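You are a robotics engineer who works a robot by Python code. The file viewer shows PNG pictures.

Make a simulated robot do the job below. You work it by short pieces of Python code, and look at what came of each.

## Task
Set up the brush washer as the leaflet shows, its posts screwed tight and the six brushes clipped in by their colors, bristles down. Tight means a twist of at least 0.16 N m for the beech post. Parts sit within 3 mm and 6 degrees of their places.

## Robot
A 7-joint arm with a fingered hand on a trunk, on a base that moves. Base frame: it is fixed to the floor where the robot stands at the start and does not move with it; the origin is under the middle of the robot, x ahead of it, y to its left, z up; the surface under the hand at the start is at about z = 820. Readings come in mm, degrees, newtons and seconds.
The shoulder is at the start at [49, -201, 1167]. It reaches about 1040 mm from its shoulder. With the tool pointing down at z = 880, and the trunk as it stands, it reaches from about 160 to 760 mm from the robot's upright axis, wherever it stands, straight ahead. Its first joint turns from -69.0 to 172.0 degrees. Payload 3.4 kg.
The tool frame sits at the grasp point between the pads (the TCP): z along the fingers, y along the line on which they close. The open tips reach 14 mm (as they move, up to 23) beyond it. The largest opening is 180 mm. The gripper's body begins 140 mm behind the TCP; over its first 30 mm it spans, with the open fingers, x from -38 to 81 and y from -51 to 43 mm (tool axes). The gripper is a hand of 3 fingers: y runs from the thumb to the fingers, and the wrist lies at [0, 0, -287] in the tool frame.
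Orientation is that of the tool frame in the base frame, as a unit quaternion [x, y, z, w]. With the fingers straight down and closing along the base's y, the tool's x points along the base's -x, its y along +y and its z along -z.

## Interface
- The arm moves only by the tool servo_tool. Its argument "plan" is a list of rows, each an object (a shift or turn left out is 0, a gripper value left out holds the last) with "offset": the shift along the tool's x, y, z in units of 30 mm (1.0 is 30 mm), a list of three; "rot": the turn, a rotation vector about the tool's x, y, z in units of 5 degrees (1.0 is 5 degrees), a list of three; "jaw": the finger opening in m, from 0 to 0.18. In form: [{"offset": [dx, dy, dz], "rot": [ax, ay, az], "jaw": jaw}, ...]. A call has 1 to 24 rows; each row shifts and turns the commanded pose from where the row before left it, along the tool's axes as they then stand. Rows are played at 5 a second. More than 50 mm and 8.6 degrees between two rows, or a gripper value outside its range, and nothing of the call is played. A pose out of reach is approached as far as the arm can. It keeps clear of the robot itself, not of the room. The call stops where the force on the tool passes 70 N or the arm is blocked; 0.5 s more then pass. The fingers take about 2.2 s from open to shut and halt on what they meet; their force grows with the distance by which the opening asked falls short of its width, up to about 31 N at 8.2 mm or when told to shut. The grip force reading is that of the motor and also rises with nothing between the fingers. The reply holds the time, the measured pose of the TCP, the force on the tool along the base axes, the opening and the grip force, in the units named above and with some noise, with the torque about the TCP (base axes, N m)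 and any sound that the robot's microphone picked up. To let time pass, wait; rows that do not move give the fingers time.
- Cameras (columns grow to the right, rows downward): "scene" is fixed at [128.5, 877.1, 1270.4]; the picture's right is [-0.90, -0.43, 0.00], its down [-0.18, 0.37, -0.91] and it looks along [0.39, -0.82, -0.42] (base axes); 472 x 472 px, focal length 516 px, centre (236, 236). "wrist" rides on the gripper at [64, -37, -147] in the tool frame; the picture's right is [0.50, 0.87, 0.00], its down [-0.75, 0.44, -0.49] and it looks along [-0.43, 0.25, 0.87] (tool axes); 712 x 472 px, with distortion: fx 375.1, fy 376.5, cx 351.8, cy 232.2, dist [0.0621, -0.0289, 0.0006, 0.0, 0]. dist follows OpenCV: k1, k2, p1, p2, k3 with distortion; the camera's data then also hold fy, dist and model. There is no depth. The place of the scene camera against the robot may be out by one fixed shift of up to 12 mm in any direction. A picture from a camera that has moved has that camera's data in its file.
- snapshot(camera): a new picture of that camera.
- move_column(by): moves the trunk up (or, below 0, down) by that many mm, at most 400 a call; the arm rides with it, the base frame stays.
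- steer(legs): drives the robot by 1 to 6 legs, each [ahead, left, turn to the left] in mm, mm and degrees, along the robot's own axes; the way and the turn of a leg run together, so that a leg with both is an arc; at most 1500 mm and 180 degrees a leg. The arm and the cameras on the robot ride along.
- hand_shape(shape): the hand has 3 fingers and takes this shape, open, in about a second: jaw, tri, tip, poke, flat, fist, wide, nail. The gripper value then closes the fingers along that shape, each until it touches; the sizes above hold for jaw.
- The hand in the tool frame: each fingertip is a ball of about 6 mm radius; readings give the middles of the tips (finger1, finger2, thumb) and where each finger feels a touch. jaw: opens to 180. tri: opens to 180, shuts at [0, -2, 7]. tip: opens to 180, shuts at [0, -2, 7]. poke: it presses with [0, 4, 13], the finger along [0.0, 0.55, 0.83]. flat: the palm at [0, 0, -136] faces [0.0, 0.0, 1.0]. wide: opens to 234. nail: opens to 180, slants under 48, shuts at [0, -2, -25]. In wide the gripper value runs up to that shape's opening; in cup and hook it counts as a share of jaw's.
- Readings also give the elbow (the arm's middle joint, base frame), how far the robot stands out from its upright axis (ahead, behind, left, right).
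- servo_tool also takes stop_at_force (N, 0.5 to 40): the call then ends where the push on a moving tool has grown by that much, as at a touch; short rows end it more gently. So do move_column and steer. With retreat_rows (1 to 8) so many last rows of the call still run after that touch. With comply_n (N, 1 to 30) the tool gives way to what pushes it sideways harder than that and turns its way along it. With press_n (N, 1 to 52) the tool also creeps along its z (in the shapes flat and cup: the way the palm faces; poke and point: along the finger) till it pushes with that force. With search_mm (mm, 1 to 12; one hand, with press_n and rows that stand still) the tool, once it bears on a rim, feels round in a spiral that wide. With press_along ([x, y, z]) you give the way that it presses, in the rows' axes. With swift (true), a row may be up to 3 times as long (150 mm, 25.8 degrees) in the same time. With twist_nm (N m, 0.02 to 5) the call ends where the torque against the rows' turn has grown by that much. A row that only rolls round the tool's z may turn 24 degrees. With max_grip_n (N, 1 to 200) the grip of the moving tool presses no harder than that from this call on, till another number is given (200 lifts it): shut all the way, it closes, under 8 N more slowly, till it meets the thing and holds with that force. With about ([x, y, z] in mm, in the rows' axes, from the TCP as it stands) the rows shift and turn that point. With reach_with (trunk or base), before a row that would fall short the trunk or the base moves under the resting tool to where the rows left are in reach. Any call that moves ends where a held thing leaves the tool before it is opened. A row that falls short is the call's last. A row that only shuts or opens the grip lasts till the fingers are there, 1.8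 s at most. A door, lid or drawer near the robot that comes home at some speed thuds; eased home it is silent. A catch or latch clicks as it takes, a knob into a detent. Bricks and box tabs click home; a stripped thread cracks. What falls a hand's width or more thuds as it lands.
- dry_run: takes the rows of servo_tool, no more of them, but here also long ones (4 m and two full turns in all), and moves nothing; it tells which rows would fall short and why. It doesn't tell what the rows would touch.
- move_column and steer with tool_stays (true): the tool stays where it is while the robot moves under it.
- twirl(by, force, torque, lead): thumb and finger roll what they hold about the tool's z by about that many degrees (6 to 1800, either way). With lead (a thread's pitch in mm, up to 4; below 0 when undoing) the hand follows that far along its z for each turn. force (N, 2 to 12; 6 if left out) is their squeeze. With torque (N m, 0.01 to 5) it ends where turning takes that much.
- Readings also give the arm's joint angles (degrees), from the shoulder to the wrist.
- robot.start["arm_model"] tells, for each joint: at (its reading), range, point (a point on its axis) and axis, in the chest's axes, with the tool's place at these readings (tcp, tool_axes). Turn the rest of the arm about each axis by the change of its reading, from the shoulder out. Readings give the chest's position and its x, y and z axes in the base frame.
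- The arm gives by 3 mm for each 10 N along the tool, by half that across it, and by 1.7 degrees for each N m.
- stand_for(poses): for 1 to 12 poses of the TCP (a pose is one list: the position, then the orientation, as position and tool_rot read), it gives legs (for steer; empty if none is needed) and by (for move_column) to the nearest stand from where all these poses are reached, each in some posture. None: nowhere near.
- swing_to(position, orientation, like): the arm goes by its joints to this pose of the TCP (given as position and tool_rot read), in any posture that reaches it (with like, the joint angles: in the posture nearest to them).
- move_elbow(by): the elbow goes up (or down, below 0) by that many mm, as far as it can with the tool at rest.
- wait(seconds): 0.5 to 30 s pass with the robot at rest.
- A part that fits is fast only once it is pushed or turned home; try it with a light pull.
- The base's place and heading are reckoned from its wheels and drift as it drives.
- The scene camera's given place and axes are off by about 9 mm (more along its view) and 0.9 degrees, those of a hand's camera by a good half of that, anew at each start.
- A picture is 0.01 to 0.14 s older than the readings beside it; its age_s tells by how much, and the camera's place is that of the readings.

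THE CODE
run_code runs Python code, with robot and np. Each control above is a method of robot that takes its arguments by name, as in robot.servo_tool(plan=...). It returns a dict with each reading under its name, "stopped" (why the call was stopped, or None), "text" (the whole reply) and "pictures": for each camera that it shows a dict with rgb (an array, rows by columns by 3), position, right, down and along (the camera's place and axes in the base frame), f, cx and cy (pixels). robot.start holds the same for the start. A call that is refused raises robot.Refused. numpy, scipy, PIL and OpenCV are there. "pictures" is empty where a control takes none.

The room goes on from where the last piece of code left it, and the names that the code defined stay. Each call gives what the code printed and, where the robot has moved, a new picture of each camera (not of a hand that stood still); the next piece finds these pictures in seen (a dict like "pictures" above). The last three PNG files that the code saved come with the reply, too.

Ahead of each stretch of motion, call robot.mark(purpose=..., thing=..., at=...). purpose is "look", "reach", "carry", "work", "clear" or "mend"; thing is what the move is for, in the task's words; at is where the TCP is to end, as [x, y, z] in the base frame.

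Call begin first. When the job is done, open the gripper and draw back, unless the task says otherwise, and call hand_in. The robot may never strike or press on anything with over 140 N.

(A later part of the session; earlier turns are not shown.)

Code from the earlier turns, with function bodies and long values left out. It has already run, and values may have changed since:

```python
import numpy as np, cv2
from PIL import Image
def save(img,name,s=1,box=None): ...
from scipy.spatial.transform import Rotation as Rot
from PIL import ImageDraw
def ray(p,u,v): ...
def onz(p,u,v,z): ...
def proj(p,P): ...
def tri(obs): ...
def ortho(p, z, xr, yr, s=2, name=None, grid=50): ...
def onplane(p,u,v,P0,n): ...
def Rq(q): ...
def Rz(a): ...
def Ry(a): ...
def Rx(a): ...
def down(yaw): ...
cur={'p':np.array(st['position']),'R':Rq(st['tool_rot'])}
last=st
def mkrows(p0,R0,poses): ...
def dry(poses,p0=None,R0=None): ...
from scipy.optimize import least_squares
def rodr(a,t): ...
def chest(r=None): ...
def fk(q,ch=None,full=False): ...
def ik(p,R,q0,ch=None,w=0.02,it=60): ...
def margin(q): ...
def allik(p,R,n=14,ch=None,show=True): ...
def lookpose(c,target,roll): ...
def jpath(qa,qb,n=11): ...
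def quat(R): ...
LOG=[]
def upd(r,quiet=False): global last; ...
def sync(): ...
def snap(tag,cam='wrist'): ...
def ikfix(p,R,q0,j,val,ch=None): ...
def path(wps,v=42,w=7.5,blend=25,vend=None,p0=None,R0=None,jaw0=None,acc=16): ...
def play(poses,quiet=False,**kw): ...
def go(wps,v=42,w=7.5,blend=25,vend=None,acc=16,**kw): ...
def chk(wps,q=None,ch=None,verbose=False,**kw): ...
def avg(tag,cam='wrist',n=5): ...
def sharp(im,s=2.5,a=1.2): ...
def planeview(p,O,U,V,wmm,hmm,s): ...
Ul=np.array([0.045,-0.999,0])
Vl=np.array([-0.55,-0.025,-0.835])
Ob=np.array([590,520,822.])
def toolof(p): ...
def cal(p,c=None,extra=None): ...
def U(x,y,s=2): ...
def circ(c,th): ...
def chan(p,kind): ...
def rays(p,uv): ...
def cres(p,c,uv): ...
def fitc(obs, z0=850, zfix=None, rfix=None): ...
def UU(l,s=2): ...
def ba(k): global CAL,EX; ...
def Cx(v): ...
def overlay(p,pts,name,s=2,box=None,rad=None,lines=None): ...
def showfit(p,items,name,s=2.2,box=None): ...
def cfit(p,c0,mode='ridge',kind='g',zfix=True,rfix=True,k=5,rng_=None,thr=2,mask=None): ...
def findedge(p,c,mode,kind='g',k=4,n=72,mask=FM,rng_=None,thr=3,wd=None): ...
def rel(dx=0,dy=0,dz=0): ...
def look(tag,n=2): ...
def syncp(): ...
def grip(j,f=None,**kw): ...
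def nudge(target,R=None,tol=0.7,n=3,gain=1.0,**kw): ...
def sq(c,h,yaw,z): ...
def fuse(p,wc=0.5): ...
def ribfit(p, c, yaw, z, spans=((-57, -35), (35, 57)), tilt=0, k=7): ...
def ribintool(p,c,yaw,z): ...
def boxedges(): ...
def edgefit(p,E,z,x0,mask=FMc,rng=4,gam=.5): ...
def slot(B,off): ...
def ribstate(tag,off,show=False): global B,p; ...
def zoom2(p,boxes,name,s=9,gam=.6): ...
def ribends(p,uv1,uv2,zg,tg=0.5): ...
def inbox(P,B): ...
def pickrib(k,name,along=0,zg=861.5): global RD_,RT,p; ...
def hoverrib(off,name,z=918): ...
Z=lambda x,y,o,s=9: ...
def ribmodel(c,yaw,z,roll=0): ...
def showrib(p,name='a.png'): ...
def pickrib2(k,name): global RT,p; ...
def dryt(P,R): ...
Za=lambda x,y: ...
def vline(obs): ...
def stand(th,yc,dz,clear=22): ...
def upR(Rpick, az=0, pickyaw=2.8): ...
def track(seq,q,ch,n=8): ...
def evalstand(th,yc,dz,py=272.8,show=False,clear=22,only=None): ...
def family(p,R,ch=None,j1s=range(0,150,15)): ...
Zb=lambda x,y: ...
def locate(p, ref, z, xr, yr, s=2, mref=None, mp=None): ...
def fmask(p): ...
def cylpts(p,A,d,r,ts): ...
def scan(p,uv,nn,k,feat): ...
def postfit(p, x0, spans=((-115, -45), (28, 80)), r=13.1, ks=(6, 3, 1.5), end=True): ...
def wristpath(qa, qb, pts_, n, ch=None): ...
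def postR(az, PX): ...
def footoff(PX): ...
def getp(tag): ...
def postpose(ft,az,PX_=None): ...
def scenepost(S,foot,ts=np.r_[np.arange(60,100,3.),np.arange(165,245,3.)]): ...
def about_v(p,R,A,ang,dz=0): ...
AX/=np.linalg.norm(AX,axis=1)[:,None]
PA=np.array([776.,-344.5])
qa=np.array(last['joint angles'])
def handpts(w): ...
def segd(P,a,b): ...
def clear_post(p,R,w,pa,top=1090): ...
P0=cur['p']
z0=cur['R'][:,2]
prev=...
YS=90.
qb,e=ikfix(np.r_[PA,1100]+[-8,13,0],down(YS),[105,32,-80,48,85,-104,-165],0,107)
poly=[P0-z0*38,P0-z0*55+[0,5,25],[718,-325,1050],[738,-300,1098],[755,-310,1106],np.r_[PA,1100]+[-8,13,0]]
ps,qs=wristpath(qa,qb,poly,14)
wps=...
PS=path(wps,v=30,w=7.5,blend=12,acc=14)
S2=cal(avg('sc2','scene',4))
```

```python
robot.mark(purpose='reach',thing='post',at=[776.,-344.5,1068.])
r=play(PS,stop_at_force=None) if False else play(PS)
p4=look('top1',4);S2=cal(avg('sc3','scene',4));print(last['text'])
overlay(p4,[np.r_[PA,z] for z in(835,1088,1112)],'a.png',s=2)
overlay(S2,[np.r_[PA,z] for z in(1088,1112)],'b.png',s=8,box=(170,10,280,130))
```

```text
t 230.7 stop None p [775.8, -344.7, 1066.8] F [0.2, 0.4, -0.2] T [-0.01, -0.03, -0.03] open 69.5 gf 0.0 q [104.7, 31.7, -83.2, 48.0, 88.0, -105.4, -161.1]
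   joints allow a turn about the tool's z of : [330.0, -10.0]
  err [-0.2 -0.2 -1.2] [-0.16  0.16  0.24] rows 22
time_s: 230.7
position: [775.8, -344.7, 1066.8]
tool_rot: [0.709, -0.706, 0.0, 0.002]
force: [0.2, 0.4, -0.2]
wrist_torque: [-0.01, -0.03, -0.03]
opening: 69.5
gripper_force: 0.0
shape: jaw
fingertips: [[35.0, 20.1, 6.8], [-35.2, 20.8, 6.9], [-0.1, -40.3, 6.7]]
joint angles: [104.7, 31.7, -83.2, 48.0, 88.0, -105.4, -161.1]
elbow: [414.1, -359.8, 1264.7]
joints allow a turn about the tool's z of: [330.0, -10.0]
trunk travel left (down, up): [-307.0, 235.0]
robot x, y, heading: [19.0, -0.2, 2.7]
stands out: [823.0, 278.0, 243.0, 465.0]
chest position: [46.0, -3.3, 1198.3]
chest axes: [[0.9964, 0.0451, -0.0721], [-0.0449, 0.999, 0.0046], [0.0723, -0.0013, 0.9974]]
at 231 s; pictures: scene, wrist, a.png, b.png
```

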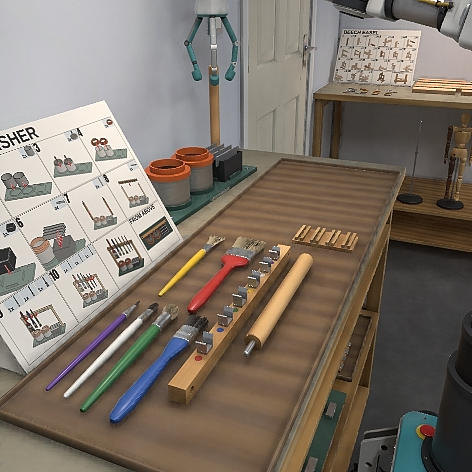

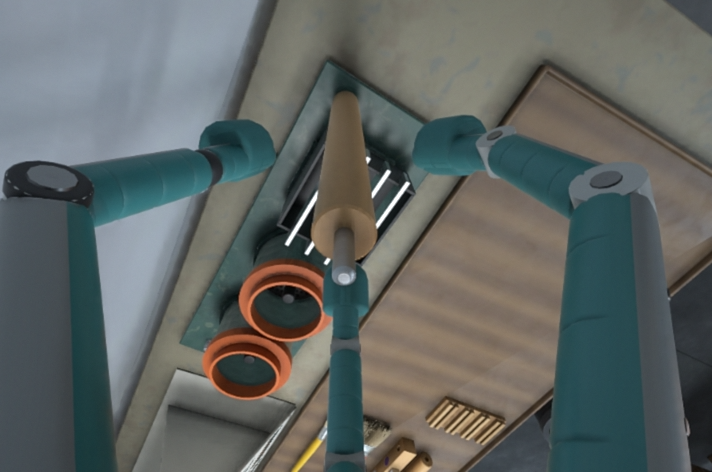

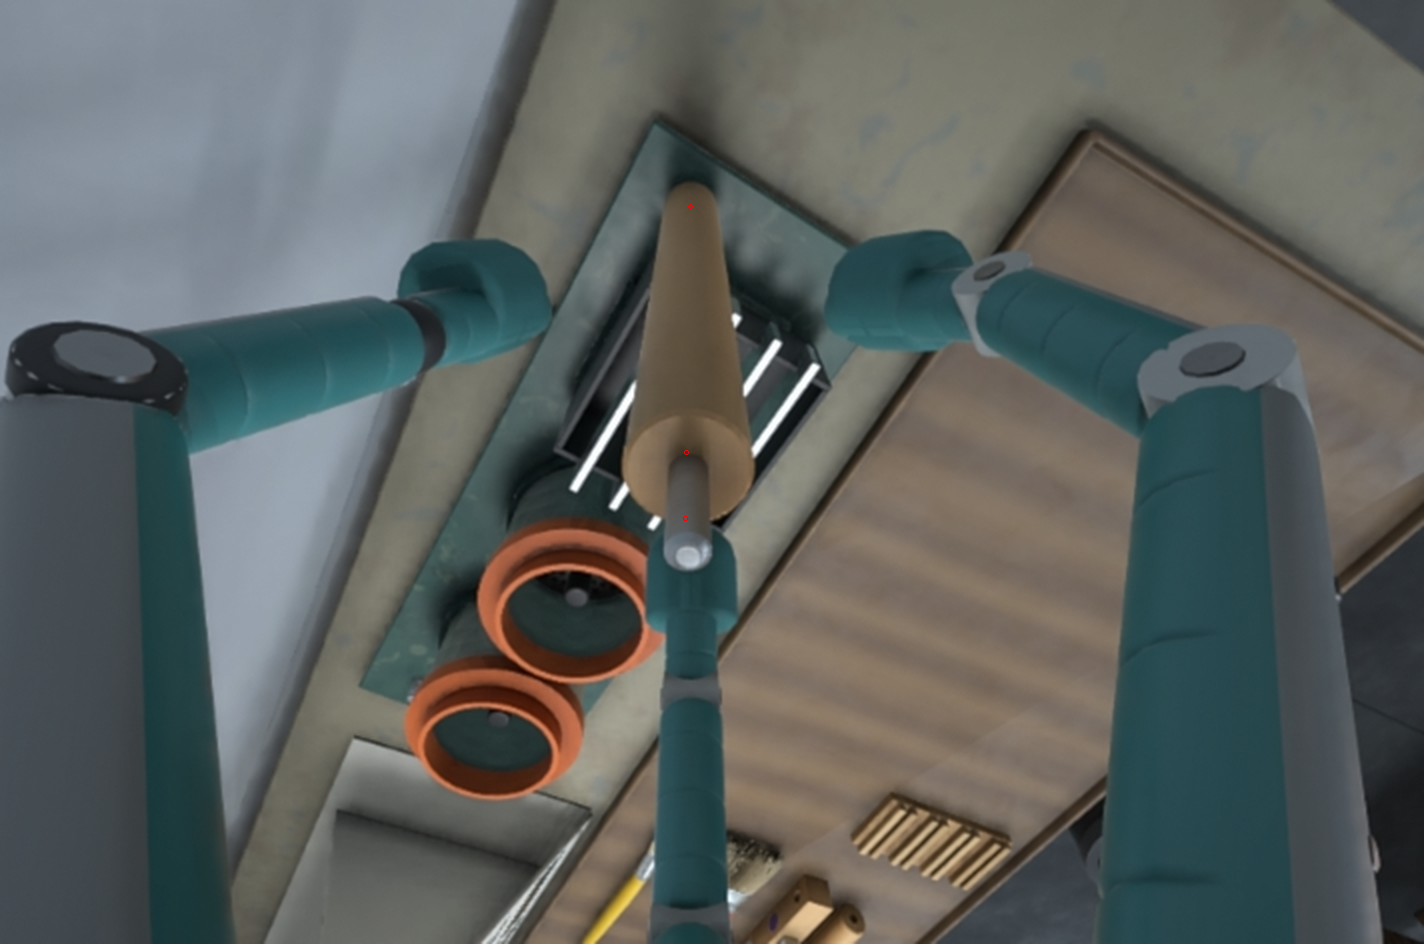

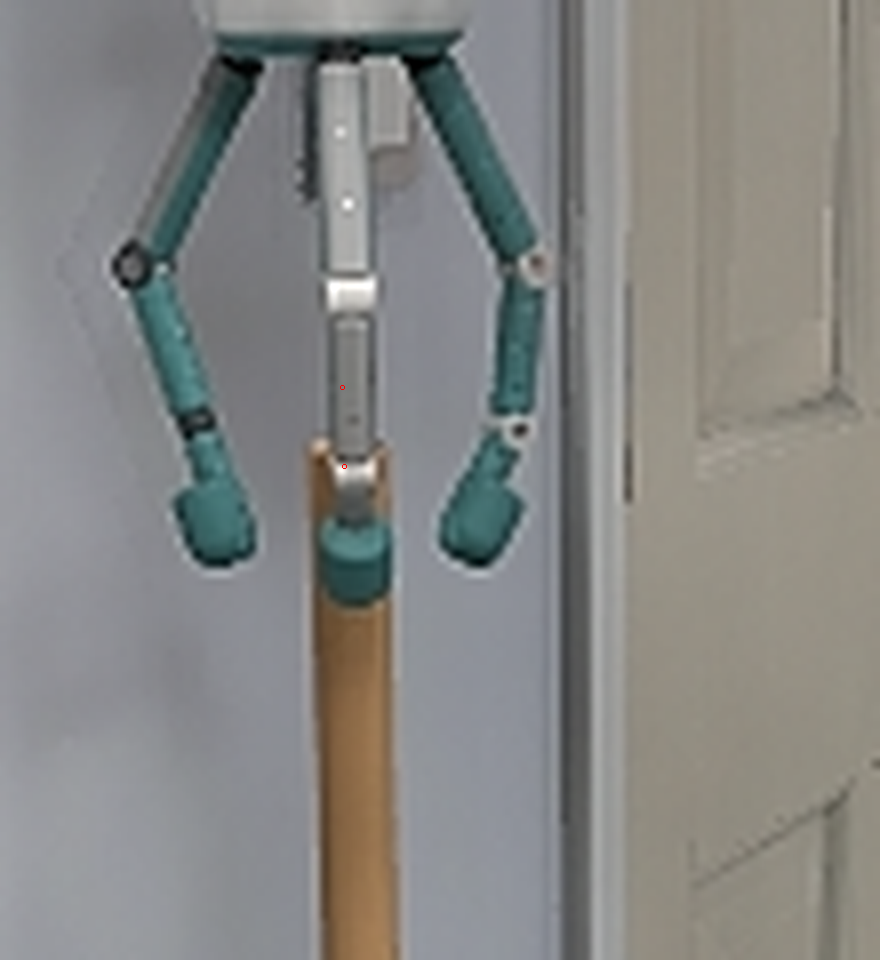

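```python
def topfit(p,x0,r=13.1):
    # post seen from its top: axis offset x,y in world from x0, top z; vertical axis
    feat=p['rgb'].astype(float);x=np.array(x0,float);ts=np.arange(-90,-4,3.);d=np.array([0,0,1.])
    def model(x):
        a,b,C=cylpts(p,x,d,r,ts);v=p['position']-x;v[2]=0;v/=np.linalg.norm(v);n=np.cross(d,v)
        th=np.radians(np.r_[np.linspace(-150,-100,8)]);th2=np.radians(np.linspace(-50,50,13))
        cir=lambda t:proj(p,x+r*(np.cos(t)[:,None]*v+np.sin(t)[:,None]*n))
        return proj(p,a),proj(p,b),cir(th),cir(-th),cir(th2)
    for k in(8,4,2):
        obs=[]
        for uv in model(x):
            t=np.gradient(uv,axis=0);t/=np.linalg.norm(t,axis=1)[:,None];nn=np.c_[t[:,1],-t[:,0]];e,ok=scan(p,uv,nn,k,feat);obs.append((e,nn,ok))
        f=lambda x:np.concatenate([((e-uv)*nn).sum(1)[ok] for uv,(e,nn,ok) in zip(model(x),obs)])
        s=least_squares(f,x,loss='cauchy',f_scale=.4);x=s.x
    return x,p['Rt'].T@(x-p['tp']),round(float(np.median(np.abs(s.fun))),2),model(x)
x,xt,res,M=topfit(p4,[776,-344.5,1094]);print(x,xt,res)
im=Image.fromarray(p4['rgb']).crop((280,80,420,300)).resize((700,1100),Image.LANCZOS);D=ImageDraw.Draw(im)
for uv in M:
    for u,v in (uv+.5-[280,80])*5: D.ellipse([u-2,v-2,u+2,v+2],outline=(255,0,0))
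im.save('a.png')
```

```text
[ 775.14 -343.7  1092.55] [ -1.26   0.68 -25.88] 0.21
at 231 s; pictures: a.png
```

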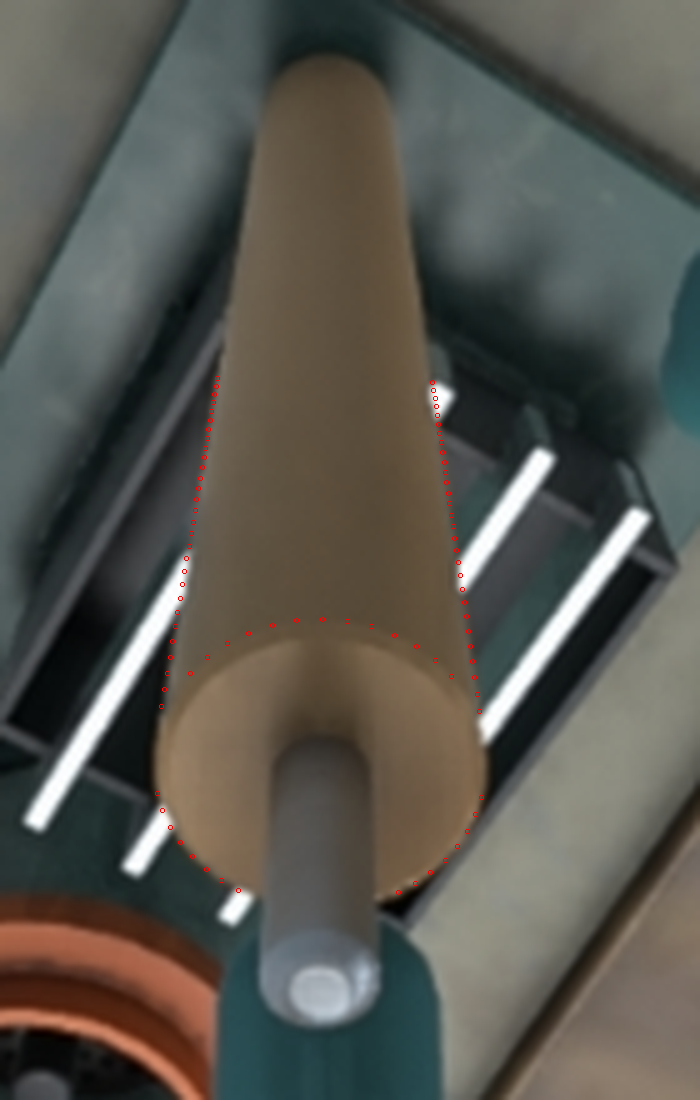

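```python
TOP0=xt.copy()
robot.mark(purpose='reach',thing='post',at=list(map(float,cur['p'])))
r=grip(0,12)
print(r.get('mean force'))
```

```text
t 233.9 stop None p [774.8, -346.4, 1066.9] F [1.4, 1.7, -0.2] T [0.02, -0.01, -0.02] open 21.4 gf 11.2 q [104.7, 31.9, -83.1, 48.4, 88.1, -105.4, -160.9]
   mean force : [0.39, 0.4, 0.05]
   touch : [[9.5, 6.1, 6.9], [-12.2, 6.8, 7.3], [0.0, -12.1, 7.6]]
   joints allow a turn about the tool's z of : [330.0, -10.0]
  err [-1.2 -1.9 -1.1] [-0.16  0.16  0.24] rows 1
  tips [[13.8, 8.0, 7.0], [-16.1, 9.2, 6.8], [-0.6, -14.6, 6.1]]
[0.39, 0.4, 0.05]
at 234 s; pictures: scene, wrist
```

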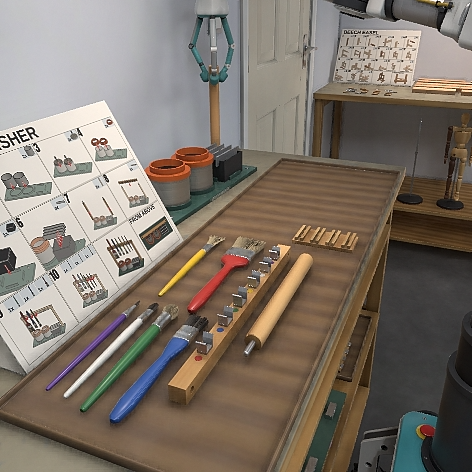

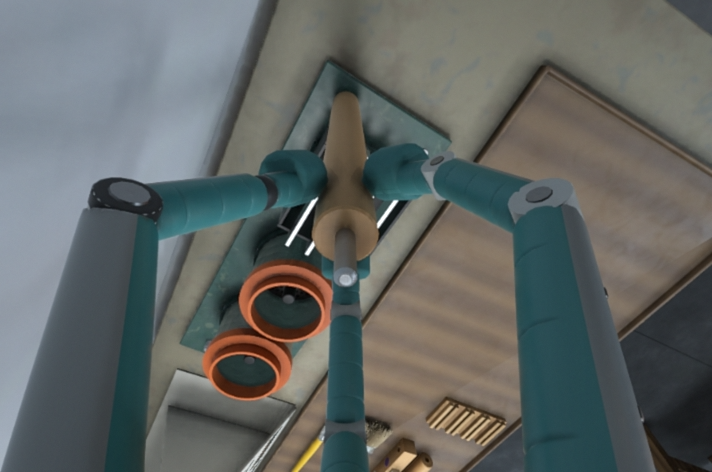

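```python
def roll(total,step=18,jaw=None,ease=True,**kw):
    sg=np.sign(total);T=abs(total);n=int(np.ceil(T/step))+(1 if ease and T>2*step else 0)
    w=np.ones(n)
    if ease and T>2*step: w[0]=w[-1]=.5
    w*=T/w.sum();rows=[{'rot':[0,0,float(sg*a/5)]} for a in w]
    if jaw is not None: rows[0]['jaw']=jaw/1000;cur['jaw']=jaw
    r=robot.servo_tool(plan=rows,**kw);upd(r)
    if r['stopped']:
        Rm=Rq(r['tool_rot']);a=Rot.from_matrix(cur['R'].T@Rm).as_rotvec(degrees=True);M=cur['R'].T@Rm;a=np.degrees(np.arctan2(M[1,0],M[0,0]));cur['R']=cur['R']@Rz(a)
    else: cur['R']=cur['R']@Rz(total)
    return r
robot.mark(purpose='work',thing='post',at=list(map(float,cur['p'])))
r=roll(322,18,twist_nm=0.12)
p5=look('top2',3);x,xt,res,M=topfit(p5,x);print(x,xt,res,r['fingertips'])
```

```text
t 238.3 stop None p [775.6, -344.1, 1066.3] F [2.2, 1.8, -0.6] T [0.02, -0.03, 0.0] open 21.3 gf 12.0 q [106.6, 32.3, -84.6, 49.3, 89.4, -105.6, 162.0]
   touch : [[9.8, 5.8, 6.6], [-12.5, 5.7, 7.1], [0.0, -11.8, 7.3]]
   joints allow a turn about the tool's z of : [10.0, -330.0]
[ 773.75 -344.29 1091.79] [ -1.47   0.92 -25.54] 0.25 [[13.8, 8.0, 6.9], [-15.9, 8.4, 6.9], [0.3, -15.7, 6.8]]
at 238 s; pictures: scene, wrist
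```

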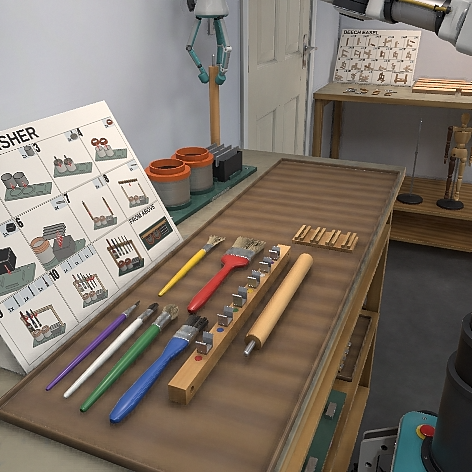

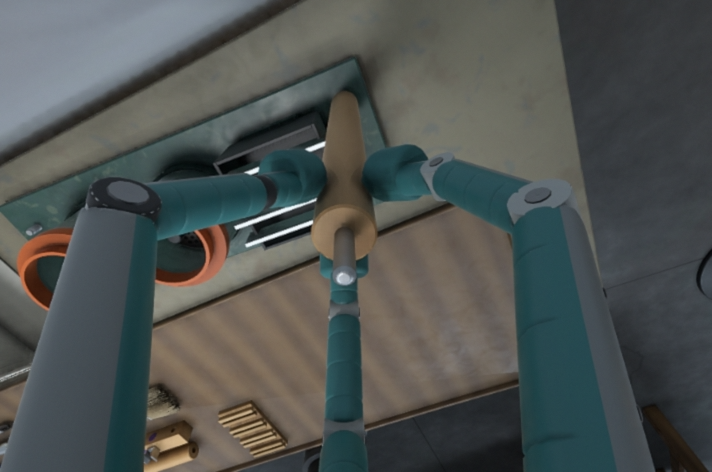

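```python
S3=cal(avg('sc4','scene',6));Sa=getp('sc2')[0]
zoom2(Sa,[(200,45,228,80)],'a.png',s=20,gam=1);zoom2(S3,[(200,45,228,80)],'b.png',s=20,gam=1)
def yel(p): 
    f=p['rgb'].astype(float);return (f[...,0]-f[...,2])
for v in range(61,71): print(v,yel(Sa)[v,208:220].round().astype(int),yel(S3)[v,208:220].round().astype(int))
```

```text
61 [-10 -10 -10  -8  -3  -2  -4  -8 -11 -11 -11 -11] [ -5  -4  -4  -5  -3   0   0  -6 -16 -26 -30 -34]
62 [-11 -10 -10  -7  -3  -1  -3  -8 -10 -12 -12 -11] [ -5  -5  -5  -4  -3   0  -1  -6 -14 -22 -26 -28]
63 [-10  -9  -7  -3  -1   0  -3  -6  -8 -10 -11 -10] [ -5  -5  -5  -3  -2  -1  -1  -4  -8 -14 -16 -17]
64 [-5  1  7  9  8  7  8 10  9  4 -6 -9] [-3  0  2  3  2  2  2  2  1 -3 -6 -7]
65 [ 7 24 36 38 34 31 35 42 43 30 10 -5] [ 4 14 22 23 19 16 18 20 19 12  3 -4]
66 [21 48 64 67 64 62 67 73 72 55 25  0] [15 37 51 53 47 42 42 46 44 34 14 -4]
67 [26 55 73 78 78 80 83 84 81 63 32  4] [20 48 65 70 66 63 61 61 58 47 22 -4]
68 [26 54 73 79 81 83 85 85 81 63 32  3] [20 47 65 72 71 69 67 64 61 49 24 -4]
69 [25 54 72 78 81 83 84 84 80 63 32  3] [20 46 63 70 71 69 67 64 59 49 25 -3]
70 [24 52 70 77 80 83 84 84 80 64 32  4] [18 45 63 69 70 69 66 63 59 50 26 -3]
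at 238 s; pictures: a.png, b.png
```

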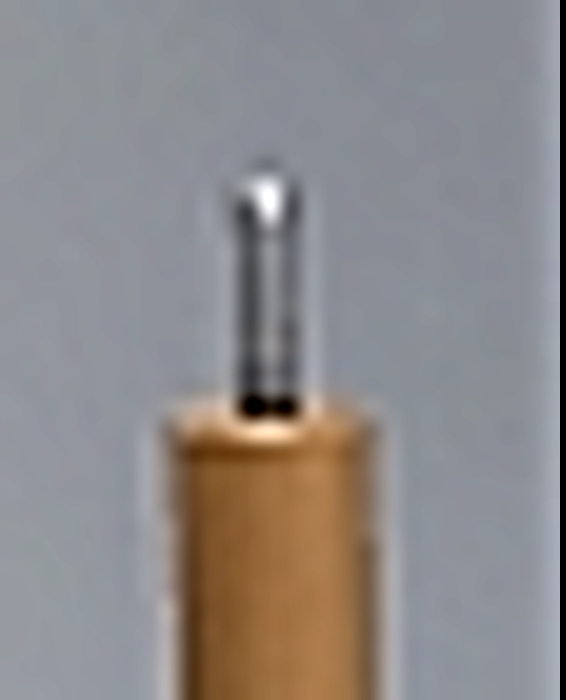

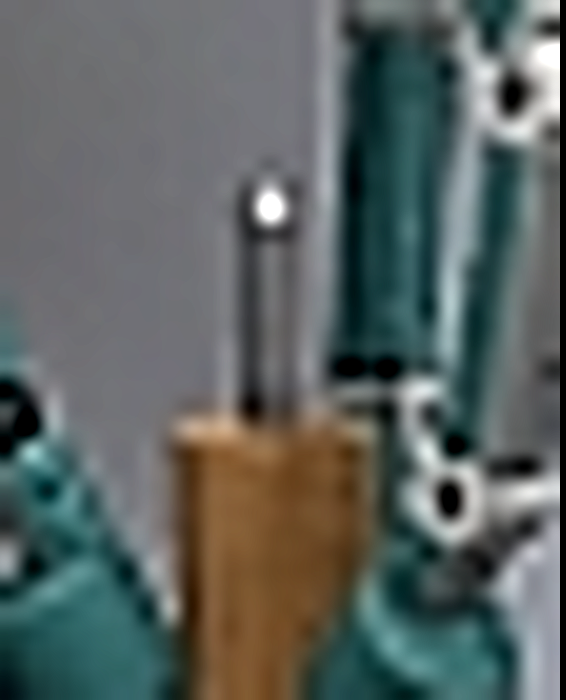

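```python
def rewind(total,dz=1.1,jaw=38,force=12):
    n=int(np.ceil(total/23.5));rows=[{'jaw':jaw/1000}]+[{'rot':[0,0,-total/n/5]} for i in range(n)]+[{'offset':[0,0,dz/30]},{'jaw':0.0}]
    r=robot.servo_tool(plan=rows,max_grip_n=force);upd(r);cur['R']=cur['R']@Rz(-total);cur['p']=cur['p']+cur['R'][:,2]*dz;cur['jaw']=0;return r
def topv(p,cols=slice(211,217),rows=(60,74)):
    y=yel(p)[rows[0]:rows[1],cols].mean(1);h=(y[:2].mean()+y[-3:].mean())/2;i=np.argmax(y>h);return rows[0]+i-1+(h-y[i-1])/(y[i]-y[i-1])
print(topv(Sa),topv(S3))
robot.mark(purpose='work',thing='post',at=list(map(float,cur['p'])))
rewind(322);r=roll(322,18,twist_nm=0.12)
print(topv(avg('sc5','scene',4)))
```

```text
65.00274725274726 65.38993710691824
t 244.1 stop None p [776.2, -346.6, 1066.6] F [0.1, -0.8, 0.3] T [0.04, -0.04, -0.01] open 21.4 gf 8.6 q [107.2, 32.1, -85.3, 48.6, 90.2, -105.6, -160.4]
   touch : [[8.6, 5.7, 7.4], [-12.5, 6.9, 6.9], [-0.9, -12.8, 7.3]]
   joints allow a turn about the tool's z of : [330.0, -10.0]
t 248.5 stop None p [775.3, -345.1, 1065.0] F [3.1, -0.3, 1.0] T [0.0, -0.02, -0.01] open 21.9 gf 12.0 q [107.0, 32.1, -84.6, 48.6, 89.6, -106.0, 161.8]
   touch : [[8.4, 6.5, 7.3], [-13.0, 7.8, 7.2], [-0.6, -13.0, 7.8]]
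   joints allow a turn about the tool's z of : [10.0, -330.0]
66.07244008714596
at 248 s; pictures: scene, wrist
```

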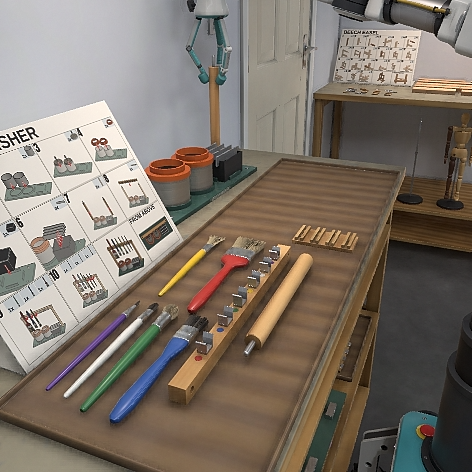

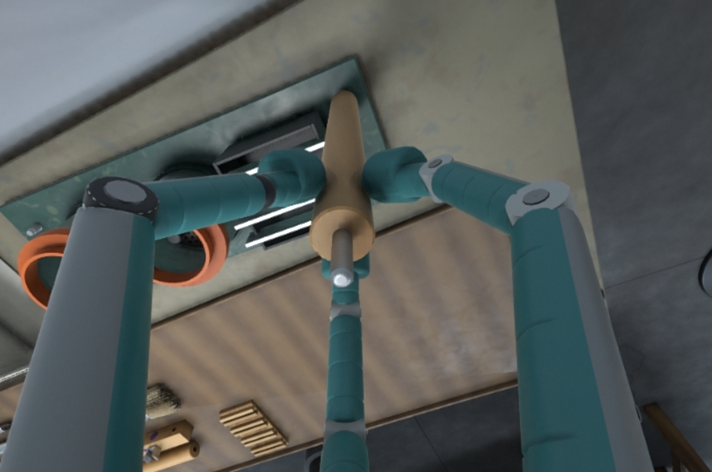

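```python
robot.mark(purpose='work',thing='post',at=list(map(float,cur['p'])))
rewind(322,1.3);r=roll(322,16,twist_nm=0.12)
print(topv(avg('sc6','scene',4)));print(r['text'])
```

```text
t 254.1 stop None p [775.0, -345.9, 1065.3] F [-0.1, 0.2, -0.7] T [-0.03, -0.01, -0.01] open 21.8 gf 8.1 q [106.3, 32.1, -83.8, 48.6, 89.1, -106.0, -160.5]
   touch : [[10.3, 6.1, 6.7], [-11.8, 6.4, 7.1], [-1.1, -13.1, 8.2]]
   joints allow a turn about the tool's z of : [330.0, -10.0]
t 259.6 stop None p [775.4, -345.7, 1064.9] F [0.0, -0.7, 0.4] T [0.0, 0.06, 0.01] open 21.0 gf 8.1 q [106.7, 32.1, -84.7, 48.8, 89.7, -105.8, 161.4]
   touch : [[10.2, 6.3, 7.3], [-11.7, 6.0, 8.3], [-0.9, -12.5, 7.1]]
   joints allow a turn about the tool's z of : [10.0, -330.0]
66.38045634920636
time_s: 259.6
position: [775.4, -345.7, 1064.9]
tool_rot: [0.899, -0.437, -0.002, 0.002]
force: [0.0, -0.7, 0.4]
wrist_torque: [0.0, 0.06, 0.01]
opening: 21.0
gripper_force: 8.1
shape: jaw
fingertips: [[13.4, 8.3, 7.3], [-15.9, 8.2, 7.9], [0.6, -17.1, 6.7]]
touch: [[10.2, 6.3, 7.3], [-11.7, 6.0, 8.3], [-0.9, -12.5, 7.1]]
joint angles: [106.7, 32.1, -84.7, 48.8, 89.7, -105.8, 161.4]
elbow: [414.3, -361.3, 1261.9]
joints allow a turn about the tool's z of: [10.0, -330.0]
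trunk travel left (down, up): [-295.0, 248.0]
robot x, y, heading: [18.9, -0.2, 2.7]
stands out: [832.0, 278.0, 243.0, 452.0]
chest position: [49.5, -4.6, 1186.0]
chest axes: [[0.9955, 0.0451, -0.0832], [-0.0448, 0.999, 0.0048], [0.0833, -0.0011, 0.9965]]
at 260 s; pictures: scene, wrist
```

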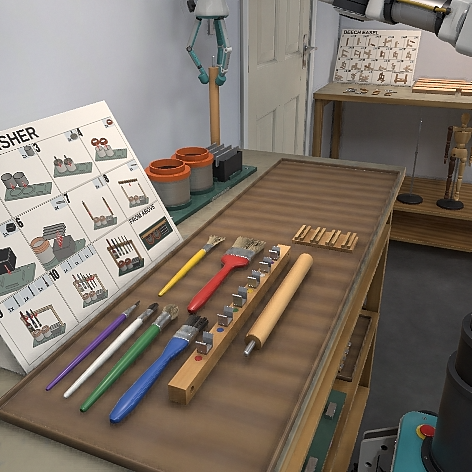

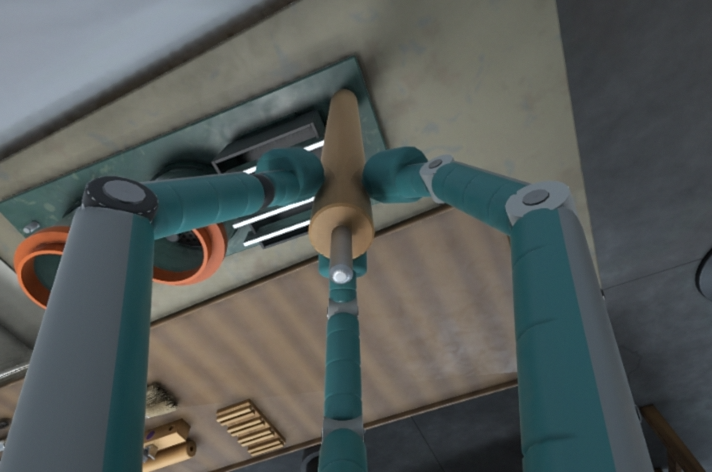

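```python
robot.mark(purpose='work',thing='post',at=list(map(float,cur['p'])))
rewind(322,1.1,force=14);r=roll(322,16,twist_nm=0.10)
print(topv(avg('sc7','scene',4)));print(r['fingertips'])
```

```text
t 265.1 stop None p [774.6, -345.6, 1065.1] F [0.1, 0.0, 0.0] T [-0.02, -0.01, 0.02] open 21.6 gf 12.0 q [108.9, 32.6, -87.6, 49.7, 92.0, -105.2, -160.1]
   touch : [[9.7, 5.9, 7.2], [-10.4, 6.8, 7.2], [0.7, -12.9, 6.6]]
   joints allow a turn about the tool's z of : [330.0, -10.0]
t 270.2 stop None p [774.1, -346.0, 1064.3] F [2.0, -0.1, -1.0] T [0.0, -0.08, -0.01] open 20.8 gf 13.8 q [106.1, 32.6, -86.4, 49.6, 90.8, -104.1, 161.8]
   touch : [[10.0, 5.7, 6.4], [-10.8, 7.5, 7.4], [0.5, -13.8, 7.2]]
   joints allow a turn about the tool's z of : [10.0, -330.0]
66.72257383966245
[[13.8, 7.3, 6.3], [-13.7, 8.8, 7.0], [0.1, -16.1, 6.7]]
at 270 s; pictures: scene, wrist
```

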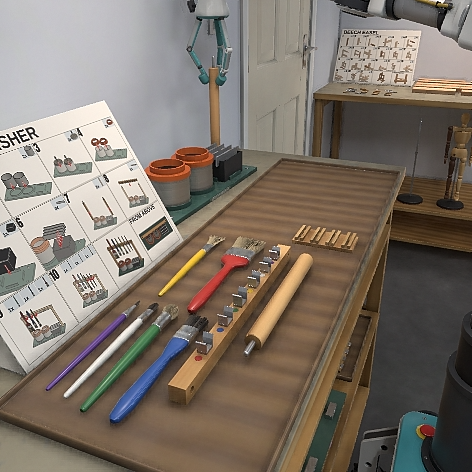

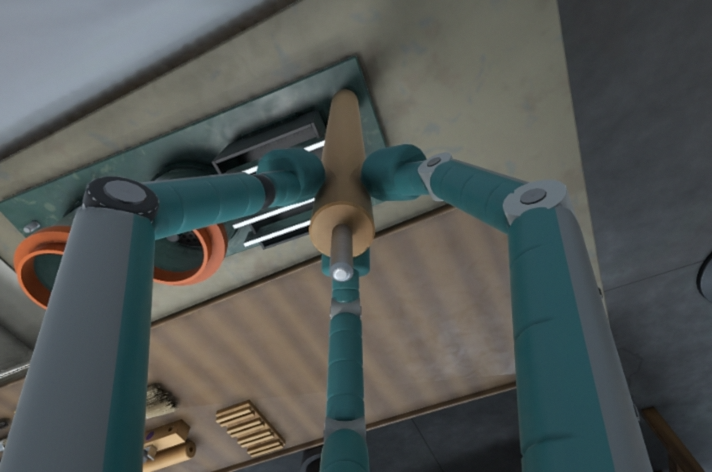

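```python
robot.mark(purpose='work',thing='post',at=list(map(float,cur['p'])))
rewind(322,1.1,force=14);r=roll(322,15,twist_nm=0.10)
print(topv(avg('sc8','scene',4)));print(r['fingertips'])
```

```text
t 276.1 stop None p [774.7, -344.8, 1063.9] F [0.3, -1.5, -0.2] T [-0.02, 0.02, -0.08] open 20.9 gf 14.3 q [104.1, 32.4, -83.3, 49.6, 88.0, -104.9, -160.4]
   touch : [[9.2, 6.4, 8.0], [-13.5, 6.0, 6.9], [-0.7, -12.9, 7.3]]
   joints allow a turn about the tool's z of : [330.0, -10.0]
t 278.6 stop stopped in row 11: the torque grew by the amount asked; the commanded pose is now the measured one p [773.0, -342.9, 1062.5] F [-3.1, 1.6, 0.7] T [-0.02, 0.03, 0.12] open 21.2 gf 13.7 q [98.7, 31.4, -75.8, 48.7, 82.0, -106.3, -36.8]
   touch : [[9.3, 4.9, 7.3], [-13.0, 7.8, 6.1], [-0.9, -12.3, 7.6]]
   joints allow a turn about the tool's z of : [210.0, -130.0]
   stopped in row 11 : the torque grew by the amount asked; the commanded pose is now the measured one
66.77150537634408
[[12.0, 5.6, 7.0], [-14.9, 9.8, 7.5], [0.1, -16.1, 6.7]]
at 279 s; pictures: scene, wrist
```

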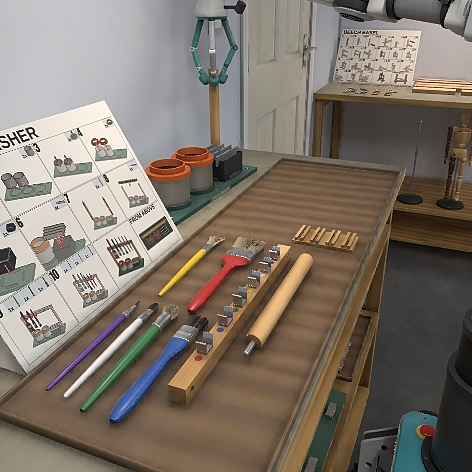

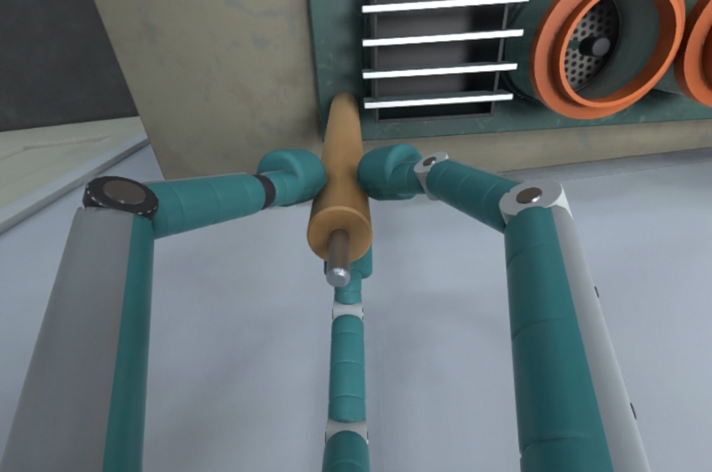

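```python
r0=robot.snapshot(camera='scene');print(r0.keys());print(r0['text'][:600])
```

```text
dict_keys(['stopped', 'text', 'taken', 'pictures'])
taken
at 279 s; pictures: none, as the robot has not moved
```

```python
sync()
robot.mark(purpose='work',thing='post',at=list(map(float,cur['p'])))
r=grip(0,22);print(r['text'])
r=roll(48,3,ease=False,twist_nm=0.13)
def tq(n=4):
    T=[robot.wait(seconds=0.5) for i in range(n)];upd(T[-1],True);return np.mean([t['wrist_torque'] for t in T],0),np.mean([t['force'] for t in T],0)
print(r['fingertips'],tq(3))
```

```text
t 279.4 stop None p [772.8, -342.9, 1062.2] F [-5.2, 1.8, 0.5] T [0.03, -0.02, 0.16] open 21.5 gf 22.1 q [98.6, 31.5, -75.8, 48.7, 82.1, -106.3, -36.9]
   mean force : [-3.99, 1.38, 0.17]
   touch : [[8.8, 5.1, 6.8], [-12.5, 8.1, 6.7], [-1.0, -12.7, 6.3]]
   joints allow a turn about the tool's z of : [210.0, -130.0]
  err [-0.2  0.  -0.3] [ 0.11 -0.03  0.11] rows 1
  tips [[13.1, 4.9, 7.6], [-14.9, 9.8, 7.5], [0.1, -15.6, 6.2]]
time_s: 279.4
position: [772.8, -342.9, 1062.2]
tool_rot: [0.291, 0.957, 0.0, -0.004]
force: [-5.2, 1.8, 0.5]
mean force: [-3.99, 1.38, 0.17]
wrist_torque: [0.03, -0.02, 0.16]
opening: 21.5
gripper_force: 22.1
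shape: jaw
fingertips: [[13.1, 4.9, 7.6], [-14.9, 9.8, 7.5], [0.1, -15.6, 6.2]]
touch: [[8.8, 5.1, 6.8], [-12.5, 8.1, 6.7], [-1.0, -12.7, 6.3]]
joint angles: [98.6, 31.5, -75.8, 48.7, 82.1, -106.3, -36.9]
elbow: [415.8, -358.5, 1260.7]
joints allow a turn about the tool's z of: [210.0, -130.0]
trunk travel left (down, up): [-325.0, 217.0]
robot x, y, heading: [18.9, -0.2, 2.7]
stands out: [807.0, 278.0, 243.0, 453.0]
chest position: [39.4, -3.8, 1217.0]
chest axes: [[0.9974, 0.045, -0.0558], [-0.0448, 0.999, 0.0041], [0.0559, -0.0015, 0.9984]]
t 280.9 stop stopped in row 4: the torque grew by the amount asked; the commanded pose is now the measured one p [773.5, -342.5, 1062.6] F [-1.7, 0.6, 1.0] T [0.01, 0.02, 0.27] open 21.8 gf 22.0 q [98.4, 31.1, -74.9, 48.2, 81.4, -106.7, -28.7]
   touch : [[8.8, 5.1, 6.7], [-13.0, 7.8, 6.6], [-1.6, -13.3, 5.9]]
   joints allow a turn about the tool's z of : [200.0, -140.0]
   stopped in row 4 : the torque grew by the amount asked; the commanded pose is now the measured one
[[12.3, 5.7, 7.4], [-14.9, 9.8, 7.5], [0.1, -15.6, 6.2]] (array([-0.05,  0.12,  0.07]), array([-5.87, -2.23,  0.53]))
at 282 s; pictures: scene, wrist
```

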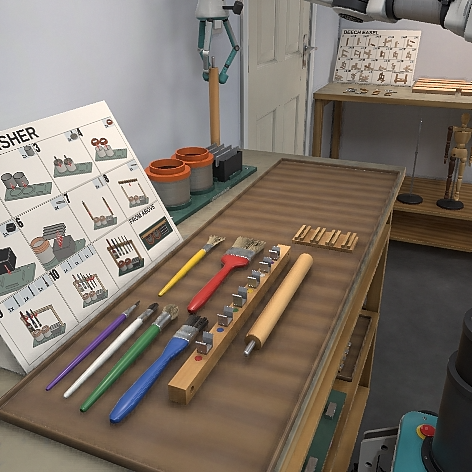

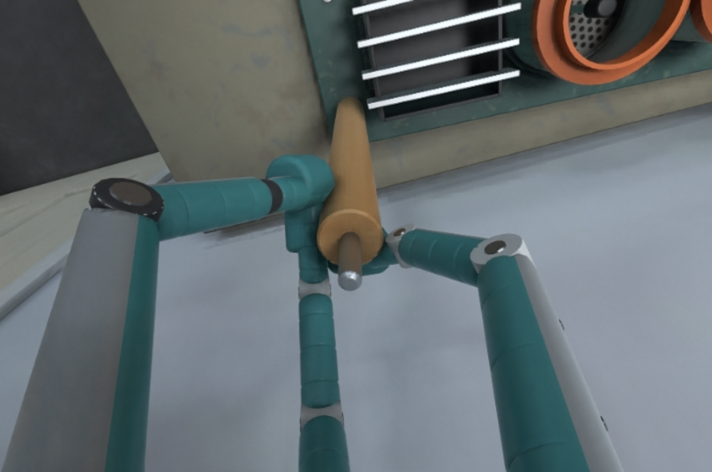

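```python
print(last['text'])
for L in LOG[-4:]: print(L['time_s'],L['fingertips'],L['wrist_torque'],L['force'],L['opening'],L['gripper_force'])
p6=look('slip',3);save(p6['rgb'],'a.png',2)
```

```text
time_s: 282.4
position: [771.6, -345.7, 1061.3]
tool_rot: [0.365, 0.931, -0.006, -0.008]
force: [-4.0, -3.4, -0.1]
mean force: [-5.16, -2.95, -0.21]
wrist_torque: [-0.18, 0.24, 0.02]
opening: 12.4
gripper_force: 22.0
shape: jaw
fingertips: [[-24.2, 11.6, -4.4], [-6.8, -13.6, 0.2], [-0.4, -12.2, 5.1]]
touch: [[-7.2, 14.9, -15.0], -, [-2.6, -10.5, 3.5]]
joint angles: [98.5, 30.7, -75.3, 47.3, 81.2, -107.1, -28.9]
elbow: [416.5, -353.4, 1257.1]
trunk travel left (down, up): [-325.0, 217.0]
robot x, y, heading: [18.9, -0.2, 2.7]
stands out: [796.0, 279.0, 243.0, 451.0]
chest position: [40.7, -5.5, 1217.5]
chest axes: [[0.9974, 0.0449, -0.0555], [-0.0447, 0.999, 0.0054], [0.0557, -0.0029, 0.9984]]
278.6 [[12.0, 5.6, 7.0], [-14.9, 9.8, 7.5], [0.1, -16.1, 6.7]] [-0.02, 0.03, 0.12] [-3.1, 1.6, 0.7] 21.2 13.7
279.4 [[13.1, 4.9, 7.6], [-14.9, 9.8, 7.5], [0.1, -15.6, 6.2]] [0.03, -0.02, 0.16] [-5.2, 1.8, 0.5] 21.5 22.1
280.9 [[12.3, 5.7, 7.4], [-14.9, 9.8, 7.5], [0.1, -15.6, 6.2]] [0.01, 0.02, 0.27] [-1.7, 0.6, 1.0] 21.8 22.0
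282.4 [[-24.2, 11.6, -4.4], [-6.8, -13.6, 0.2], [-0.4, -12.2, 5.1]] [-0.18, 0.24, 0.02] [-4.0, -3.4, -0.1] 12.4 22.0
at 282 s; pictures: a.png
```

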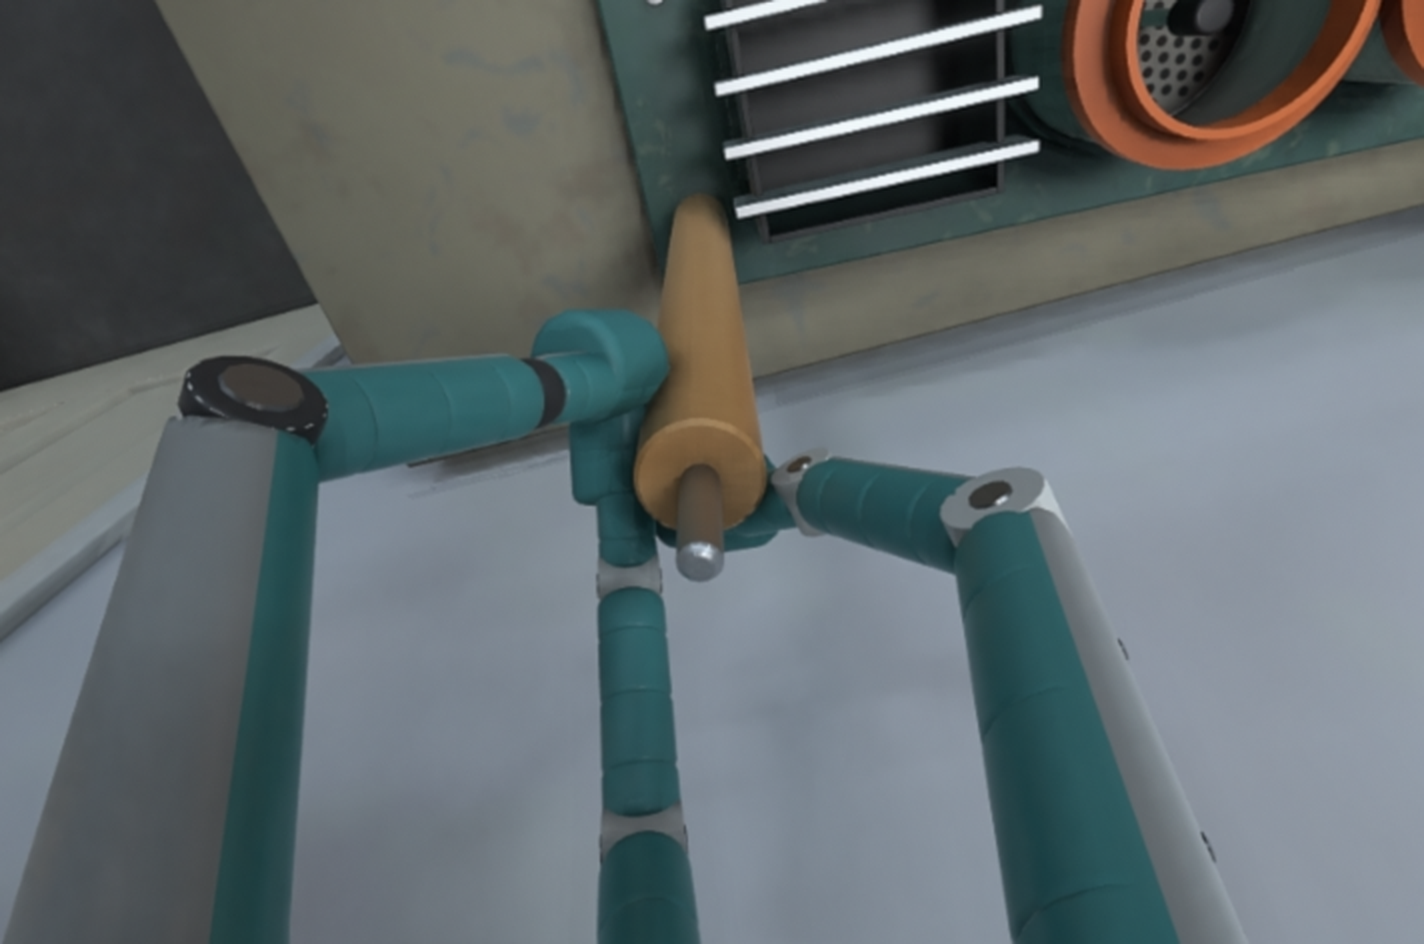

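```python
sync();robot.mark(purpose='mend',thing='post',at=list(map(float,cur['p'])))
r=grip(46)
p6=look('regrip',3);x,xt,res,M=topfit(p6,[775,-344.5,1088]);print(x,xt,res)
```

```text
t 284.9 stop None p [771.5, -346.6, 1059.7] F [0.0, -0.1, -0.6] T [-0.01, 0.01, 0.0] open 47.3 gf 0.0 q [98.6, 30.4, -75.5, 46.5, 81.1, -107.4, -29.3]
   mean force : [0.61, -0.53, 0.56]
   joints allow a turn about the tool's z of : [200.0, -140.0]
  err [-0.1 -0.9 -1.6] [-0.15  0.55  0.11] rows 1
  tips [[25.0, 15.7, 6.3], [-26.0, 14.5, 8.0], [0.1, -29.8, 7.6]]
[ 775.8  -344.11 1086.7 ] [ -1.43   4.14 -26.79] 0.11
at 285 s; pictures: scene, wrist
```

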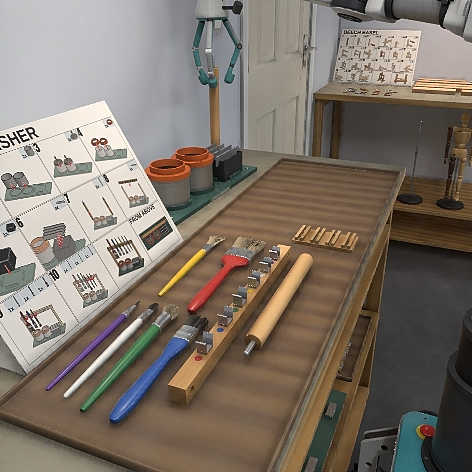

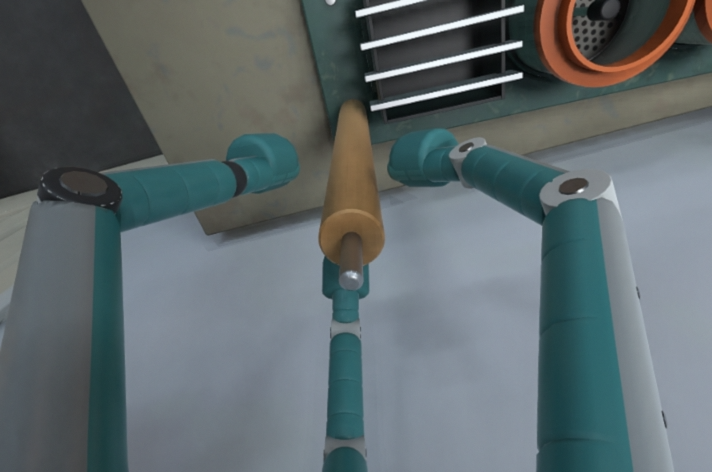

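```python
def yawof(R): return (np.degrees(np.arctan2(R[1,0],R[0,0]))-180)%360
Rv=down(yawof(cur['R']));Pc=cur['p']+cur['R']@np.array([-0.7,3.7,0])
r=play([(Pc,Rv),(Pc,Rv)]);r=grip(0,15)
j0=r['joint angles'][6]
r=roll(24,2,ease=False,twist_nm=0.2);print(r['fingertips'],'turned',r['joint angles'][6]-j0)
if r['stopped']: sync()
r=grip(64)
```

```text
t 285.6 stop None p [774.3, -339.3, 1061.3] F [0.1, -0.2, -0.6] T [0.01, 0.02, -0.05] open 47.3 gf 0.1 q [98.0, 31.9, -74.4, 49.9, 81.4, -106.0, -27.5]
   joints allow a turn about the tool's z of : [200.0, -140.0]
  err [-0.33  4.16  0.07] [ 0.56 -0.46  0.15] rows 2
t 288.1 stop None p [776.9, -338.9, 1060.4] F [-1.0, 2.4, -0.6] T [-0.02, 0.01, -0.04] open 23.7 gf 15.4 q [98.1, 31.6, -74.4, 49.0, 81.3, -106.0, -27.9]
   mean force : [-0.27, 0.32, 0.07]
   touch : [[8.0, 3.5, 6.7], [-10.4, 6.2, 6.4], [-1.1, -16.0, 7.6]]
   joints allow a turn about the tool's z of : [200.0, -140.0]
  err [ 2.27  4.56 -0.83] [ 0.64 -0.25  0.11] rows 1
  tips [[11.3, 6.1, 7.2], [-13.5, 7.5, 7.2], [-0.2, -20.6, 6.2]]
t 290.4 stop stopped in row 8: the torque grew by the amount asked; the commanded pose is now the measured one p [778.0, -339.9, 1060.2] F [0.1, -1.0, 0.3] T [0.01, -0.01, 0.2] open 24.5 gf 14.7 q [97.7, 31.2, -73.3, 48.6, 80.3, -106.3, -16.1]
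   touch : [[9.4, 3.0, 7.6], [-8.8, 6.0, 5.9], [-0.7, -16.9, 6.0]]
   joints allow a turn about the tool's z of : [190.0, -150.0]
   stopped in row 8 : the torque grew by the amount asked; the commanded pose is now the measured one
[[11.8, 4.0, 7.6], [-9.6, 9.1, 5.9], [-0.2, -20.6, 6.2]] turned 11.799999999999997
t 291.8 stop None p [777.6, -340.2, 1060.1] F [-0.2, 0.8, 0.0] T [0.01, -0.03, 0.01] open 64.3 gf 0.1 q [97.6, 31.4, -73.3, 48.9, 80.3, -106.3, -15.7]
   mean force : [-0.08, -0.09, -0.07]
   joints allow a turn about the tool's z of : [190.0, -150.0]
  err [-0.4 -0.3 -0.1] [ 0.    0.   -0.36] rows 1
  tips [[33.0, 18.9, 7.4], [-33.1, 19.4, 6.7], [-0.3, -39.0, 7.6]]
at 292 s; pictures: scene, wrist
```

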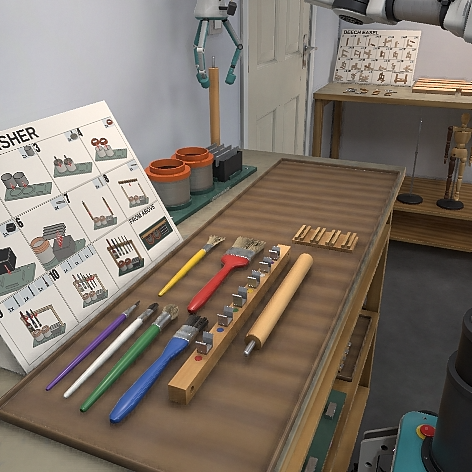

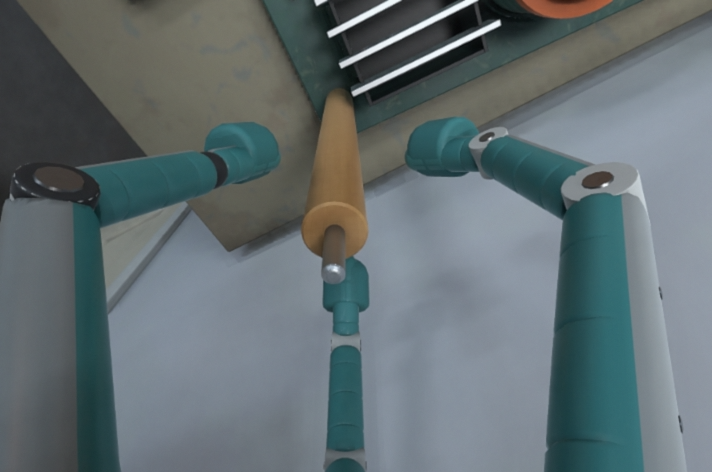

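```python
print(Ob,Ul,Vl)
nl=np.cross(Ul,Vl)
S4=cal(avg('sc9','scene',3))
for uv in((260/2.5,251/2.5),(456/2.5,600/2.5),(68/2.5,930/2.5)): print(onplane(S4,uv[0],uv[1],Ob,nl))
# wrist view of the leaflet's corner and the wall foot
for uv in((354/2,738/2),(591/2,809/2),(337/2,811/2),(575/2,832/2)): print('w',onz(p4,uv[0],uv[1],821))
for uv in((556/2,2/2),(490/2,205/2),(340/2,640/2),(235/2,875/2)): print('wall foot',onz(p4,uv[0],uv[1],821))
ortho(p4,821,(520,960),(-450,260),s=2,name='a.png',grid=50)
print(yawof(cur['R']),cur['p'])
```

```text
[590. 520. 822.] [ 0.04 -1.    0.  ] [-0.55 -0.03 -0.83]
[ 781.1    81.59 1081.61]
[612.86 101.38 828.06]
[593.49 516.38 827.04]
w [802.   117.54 821.  ]
w [611.23 106.83 821.  ]
w [787.52 203.72 821.  ]
w [610.11 138.85 821.  ]
wall foot [ 868.92 -386.86  821.  ]
wall foot [ 862.13 -291.19  821.  ]
wall foot [840.39  29.   821.  ]
wall foot [836.18 321.91 821.  ]
305.33353229255994 [ 778.  -339.9 1060.2]
at 292 s; pictures: a.png
```

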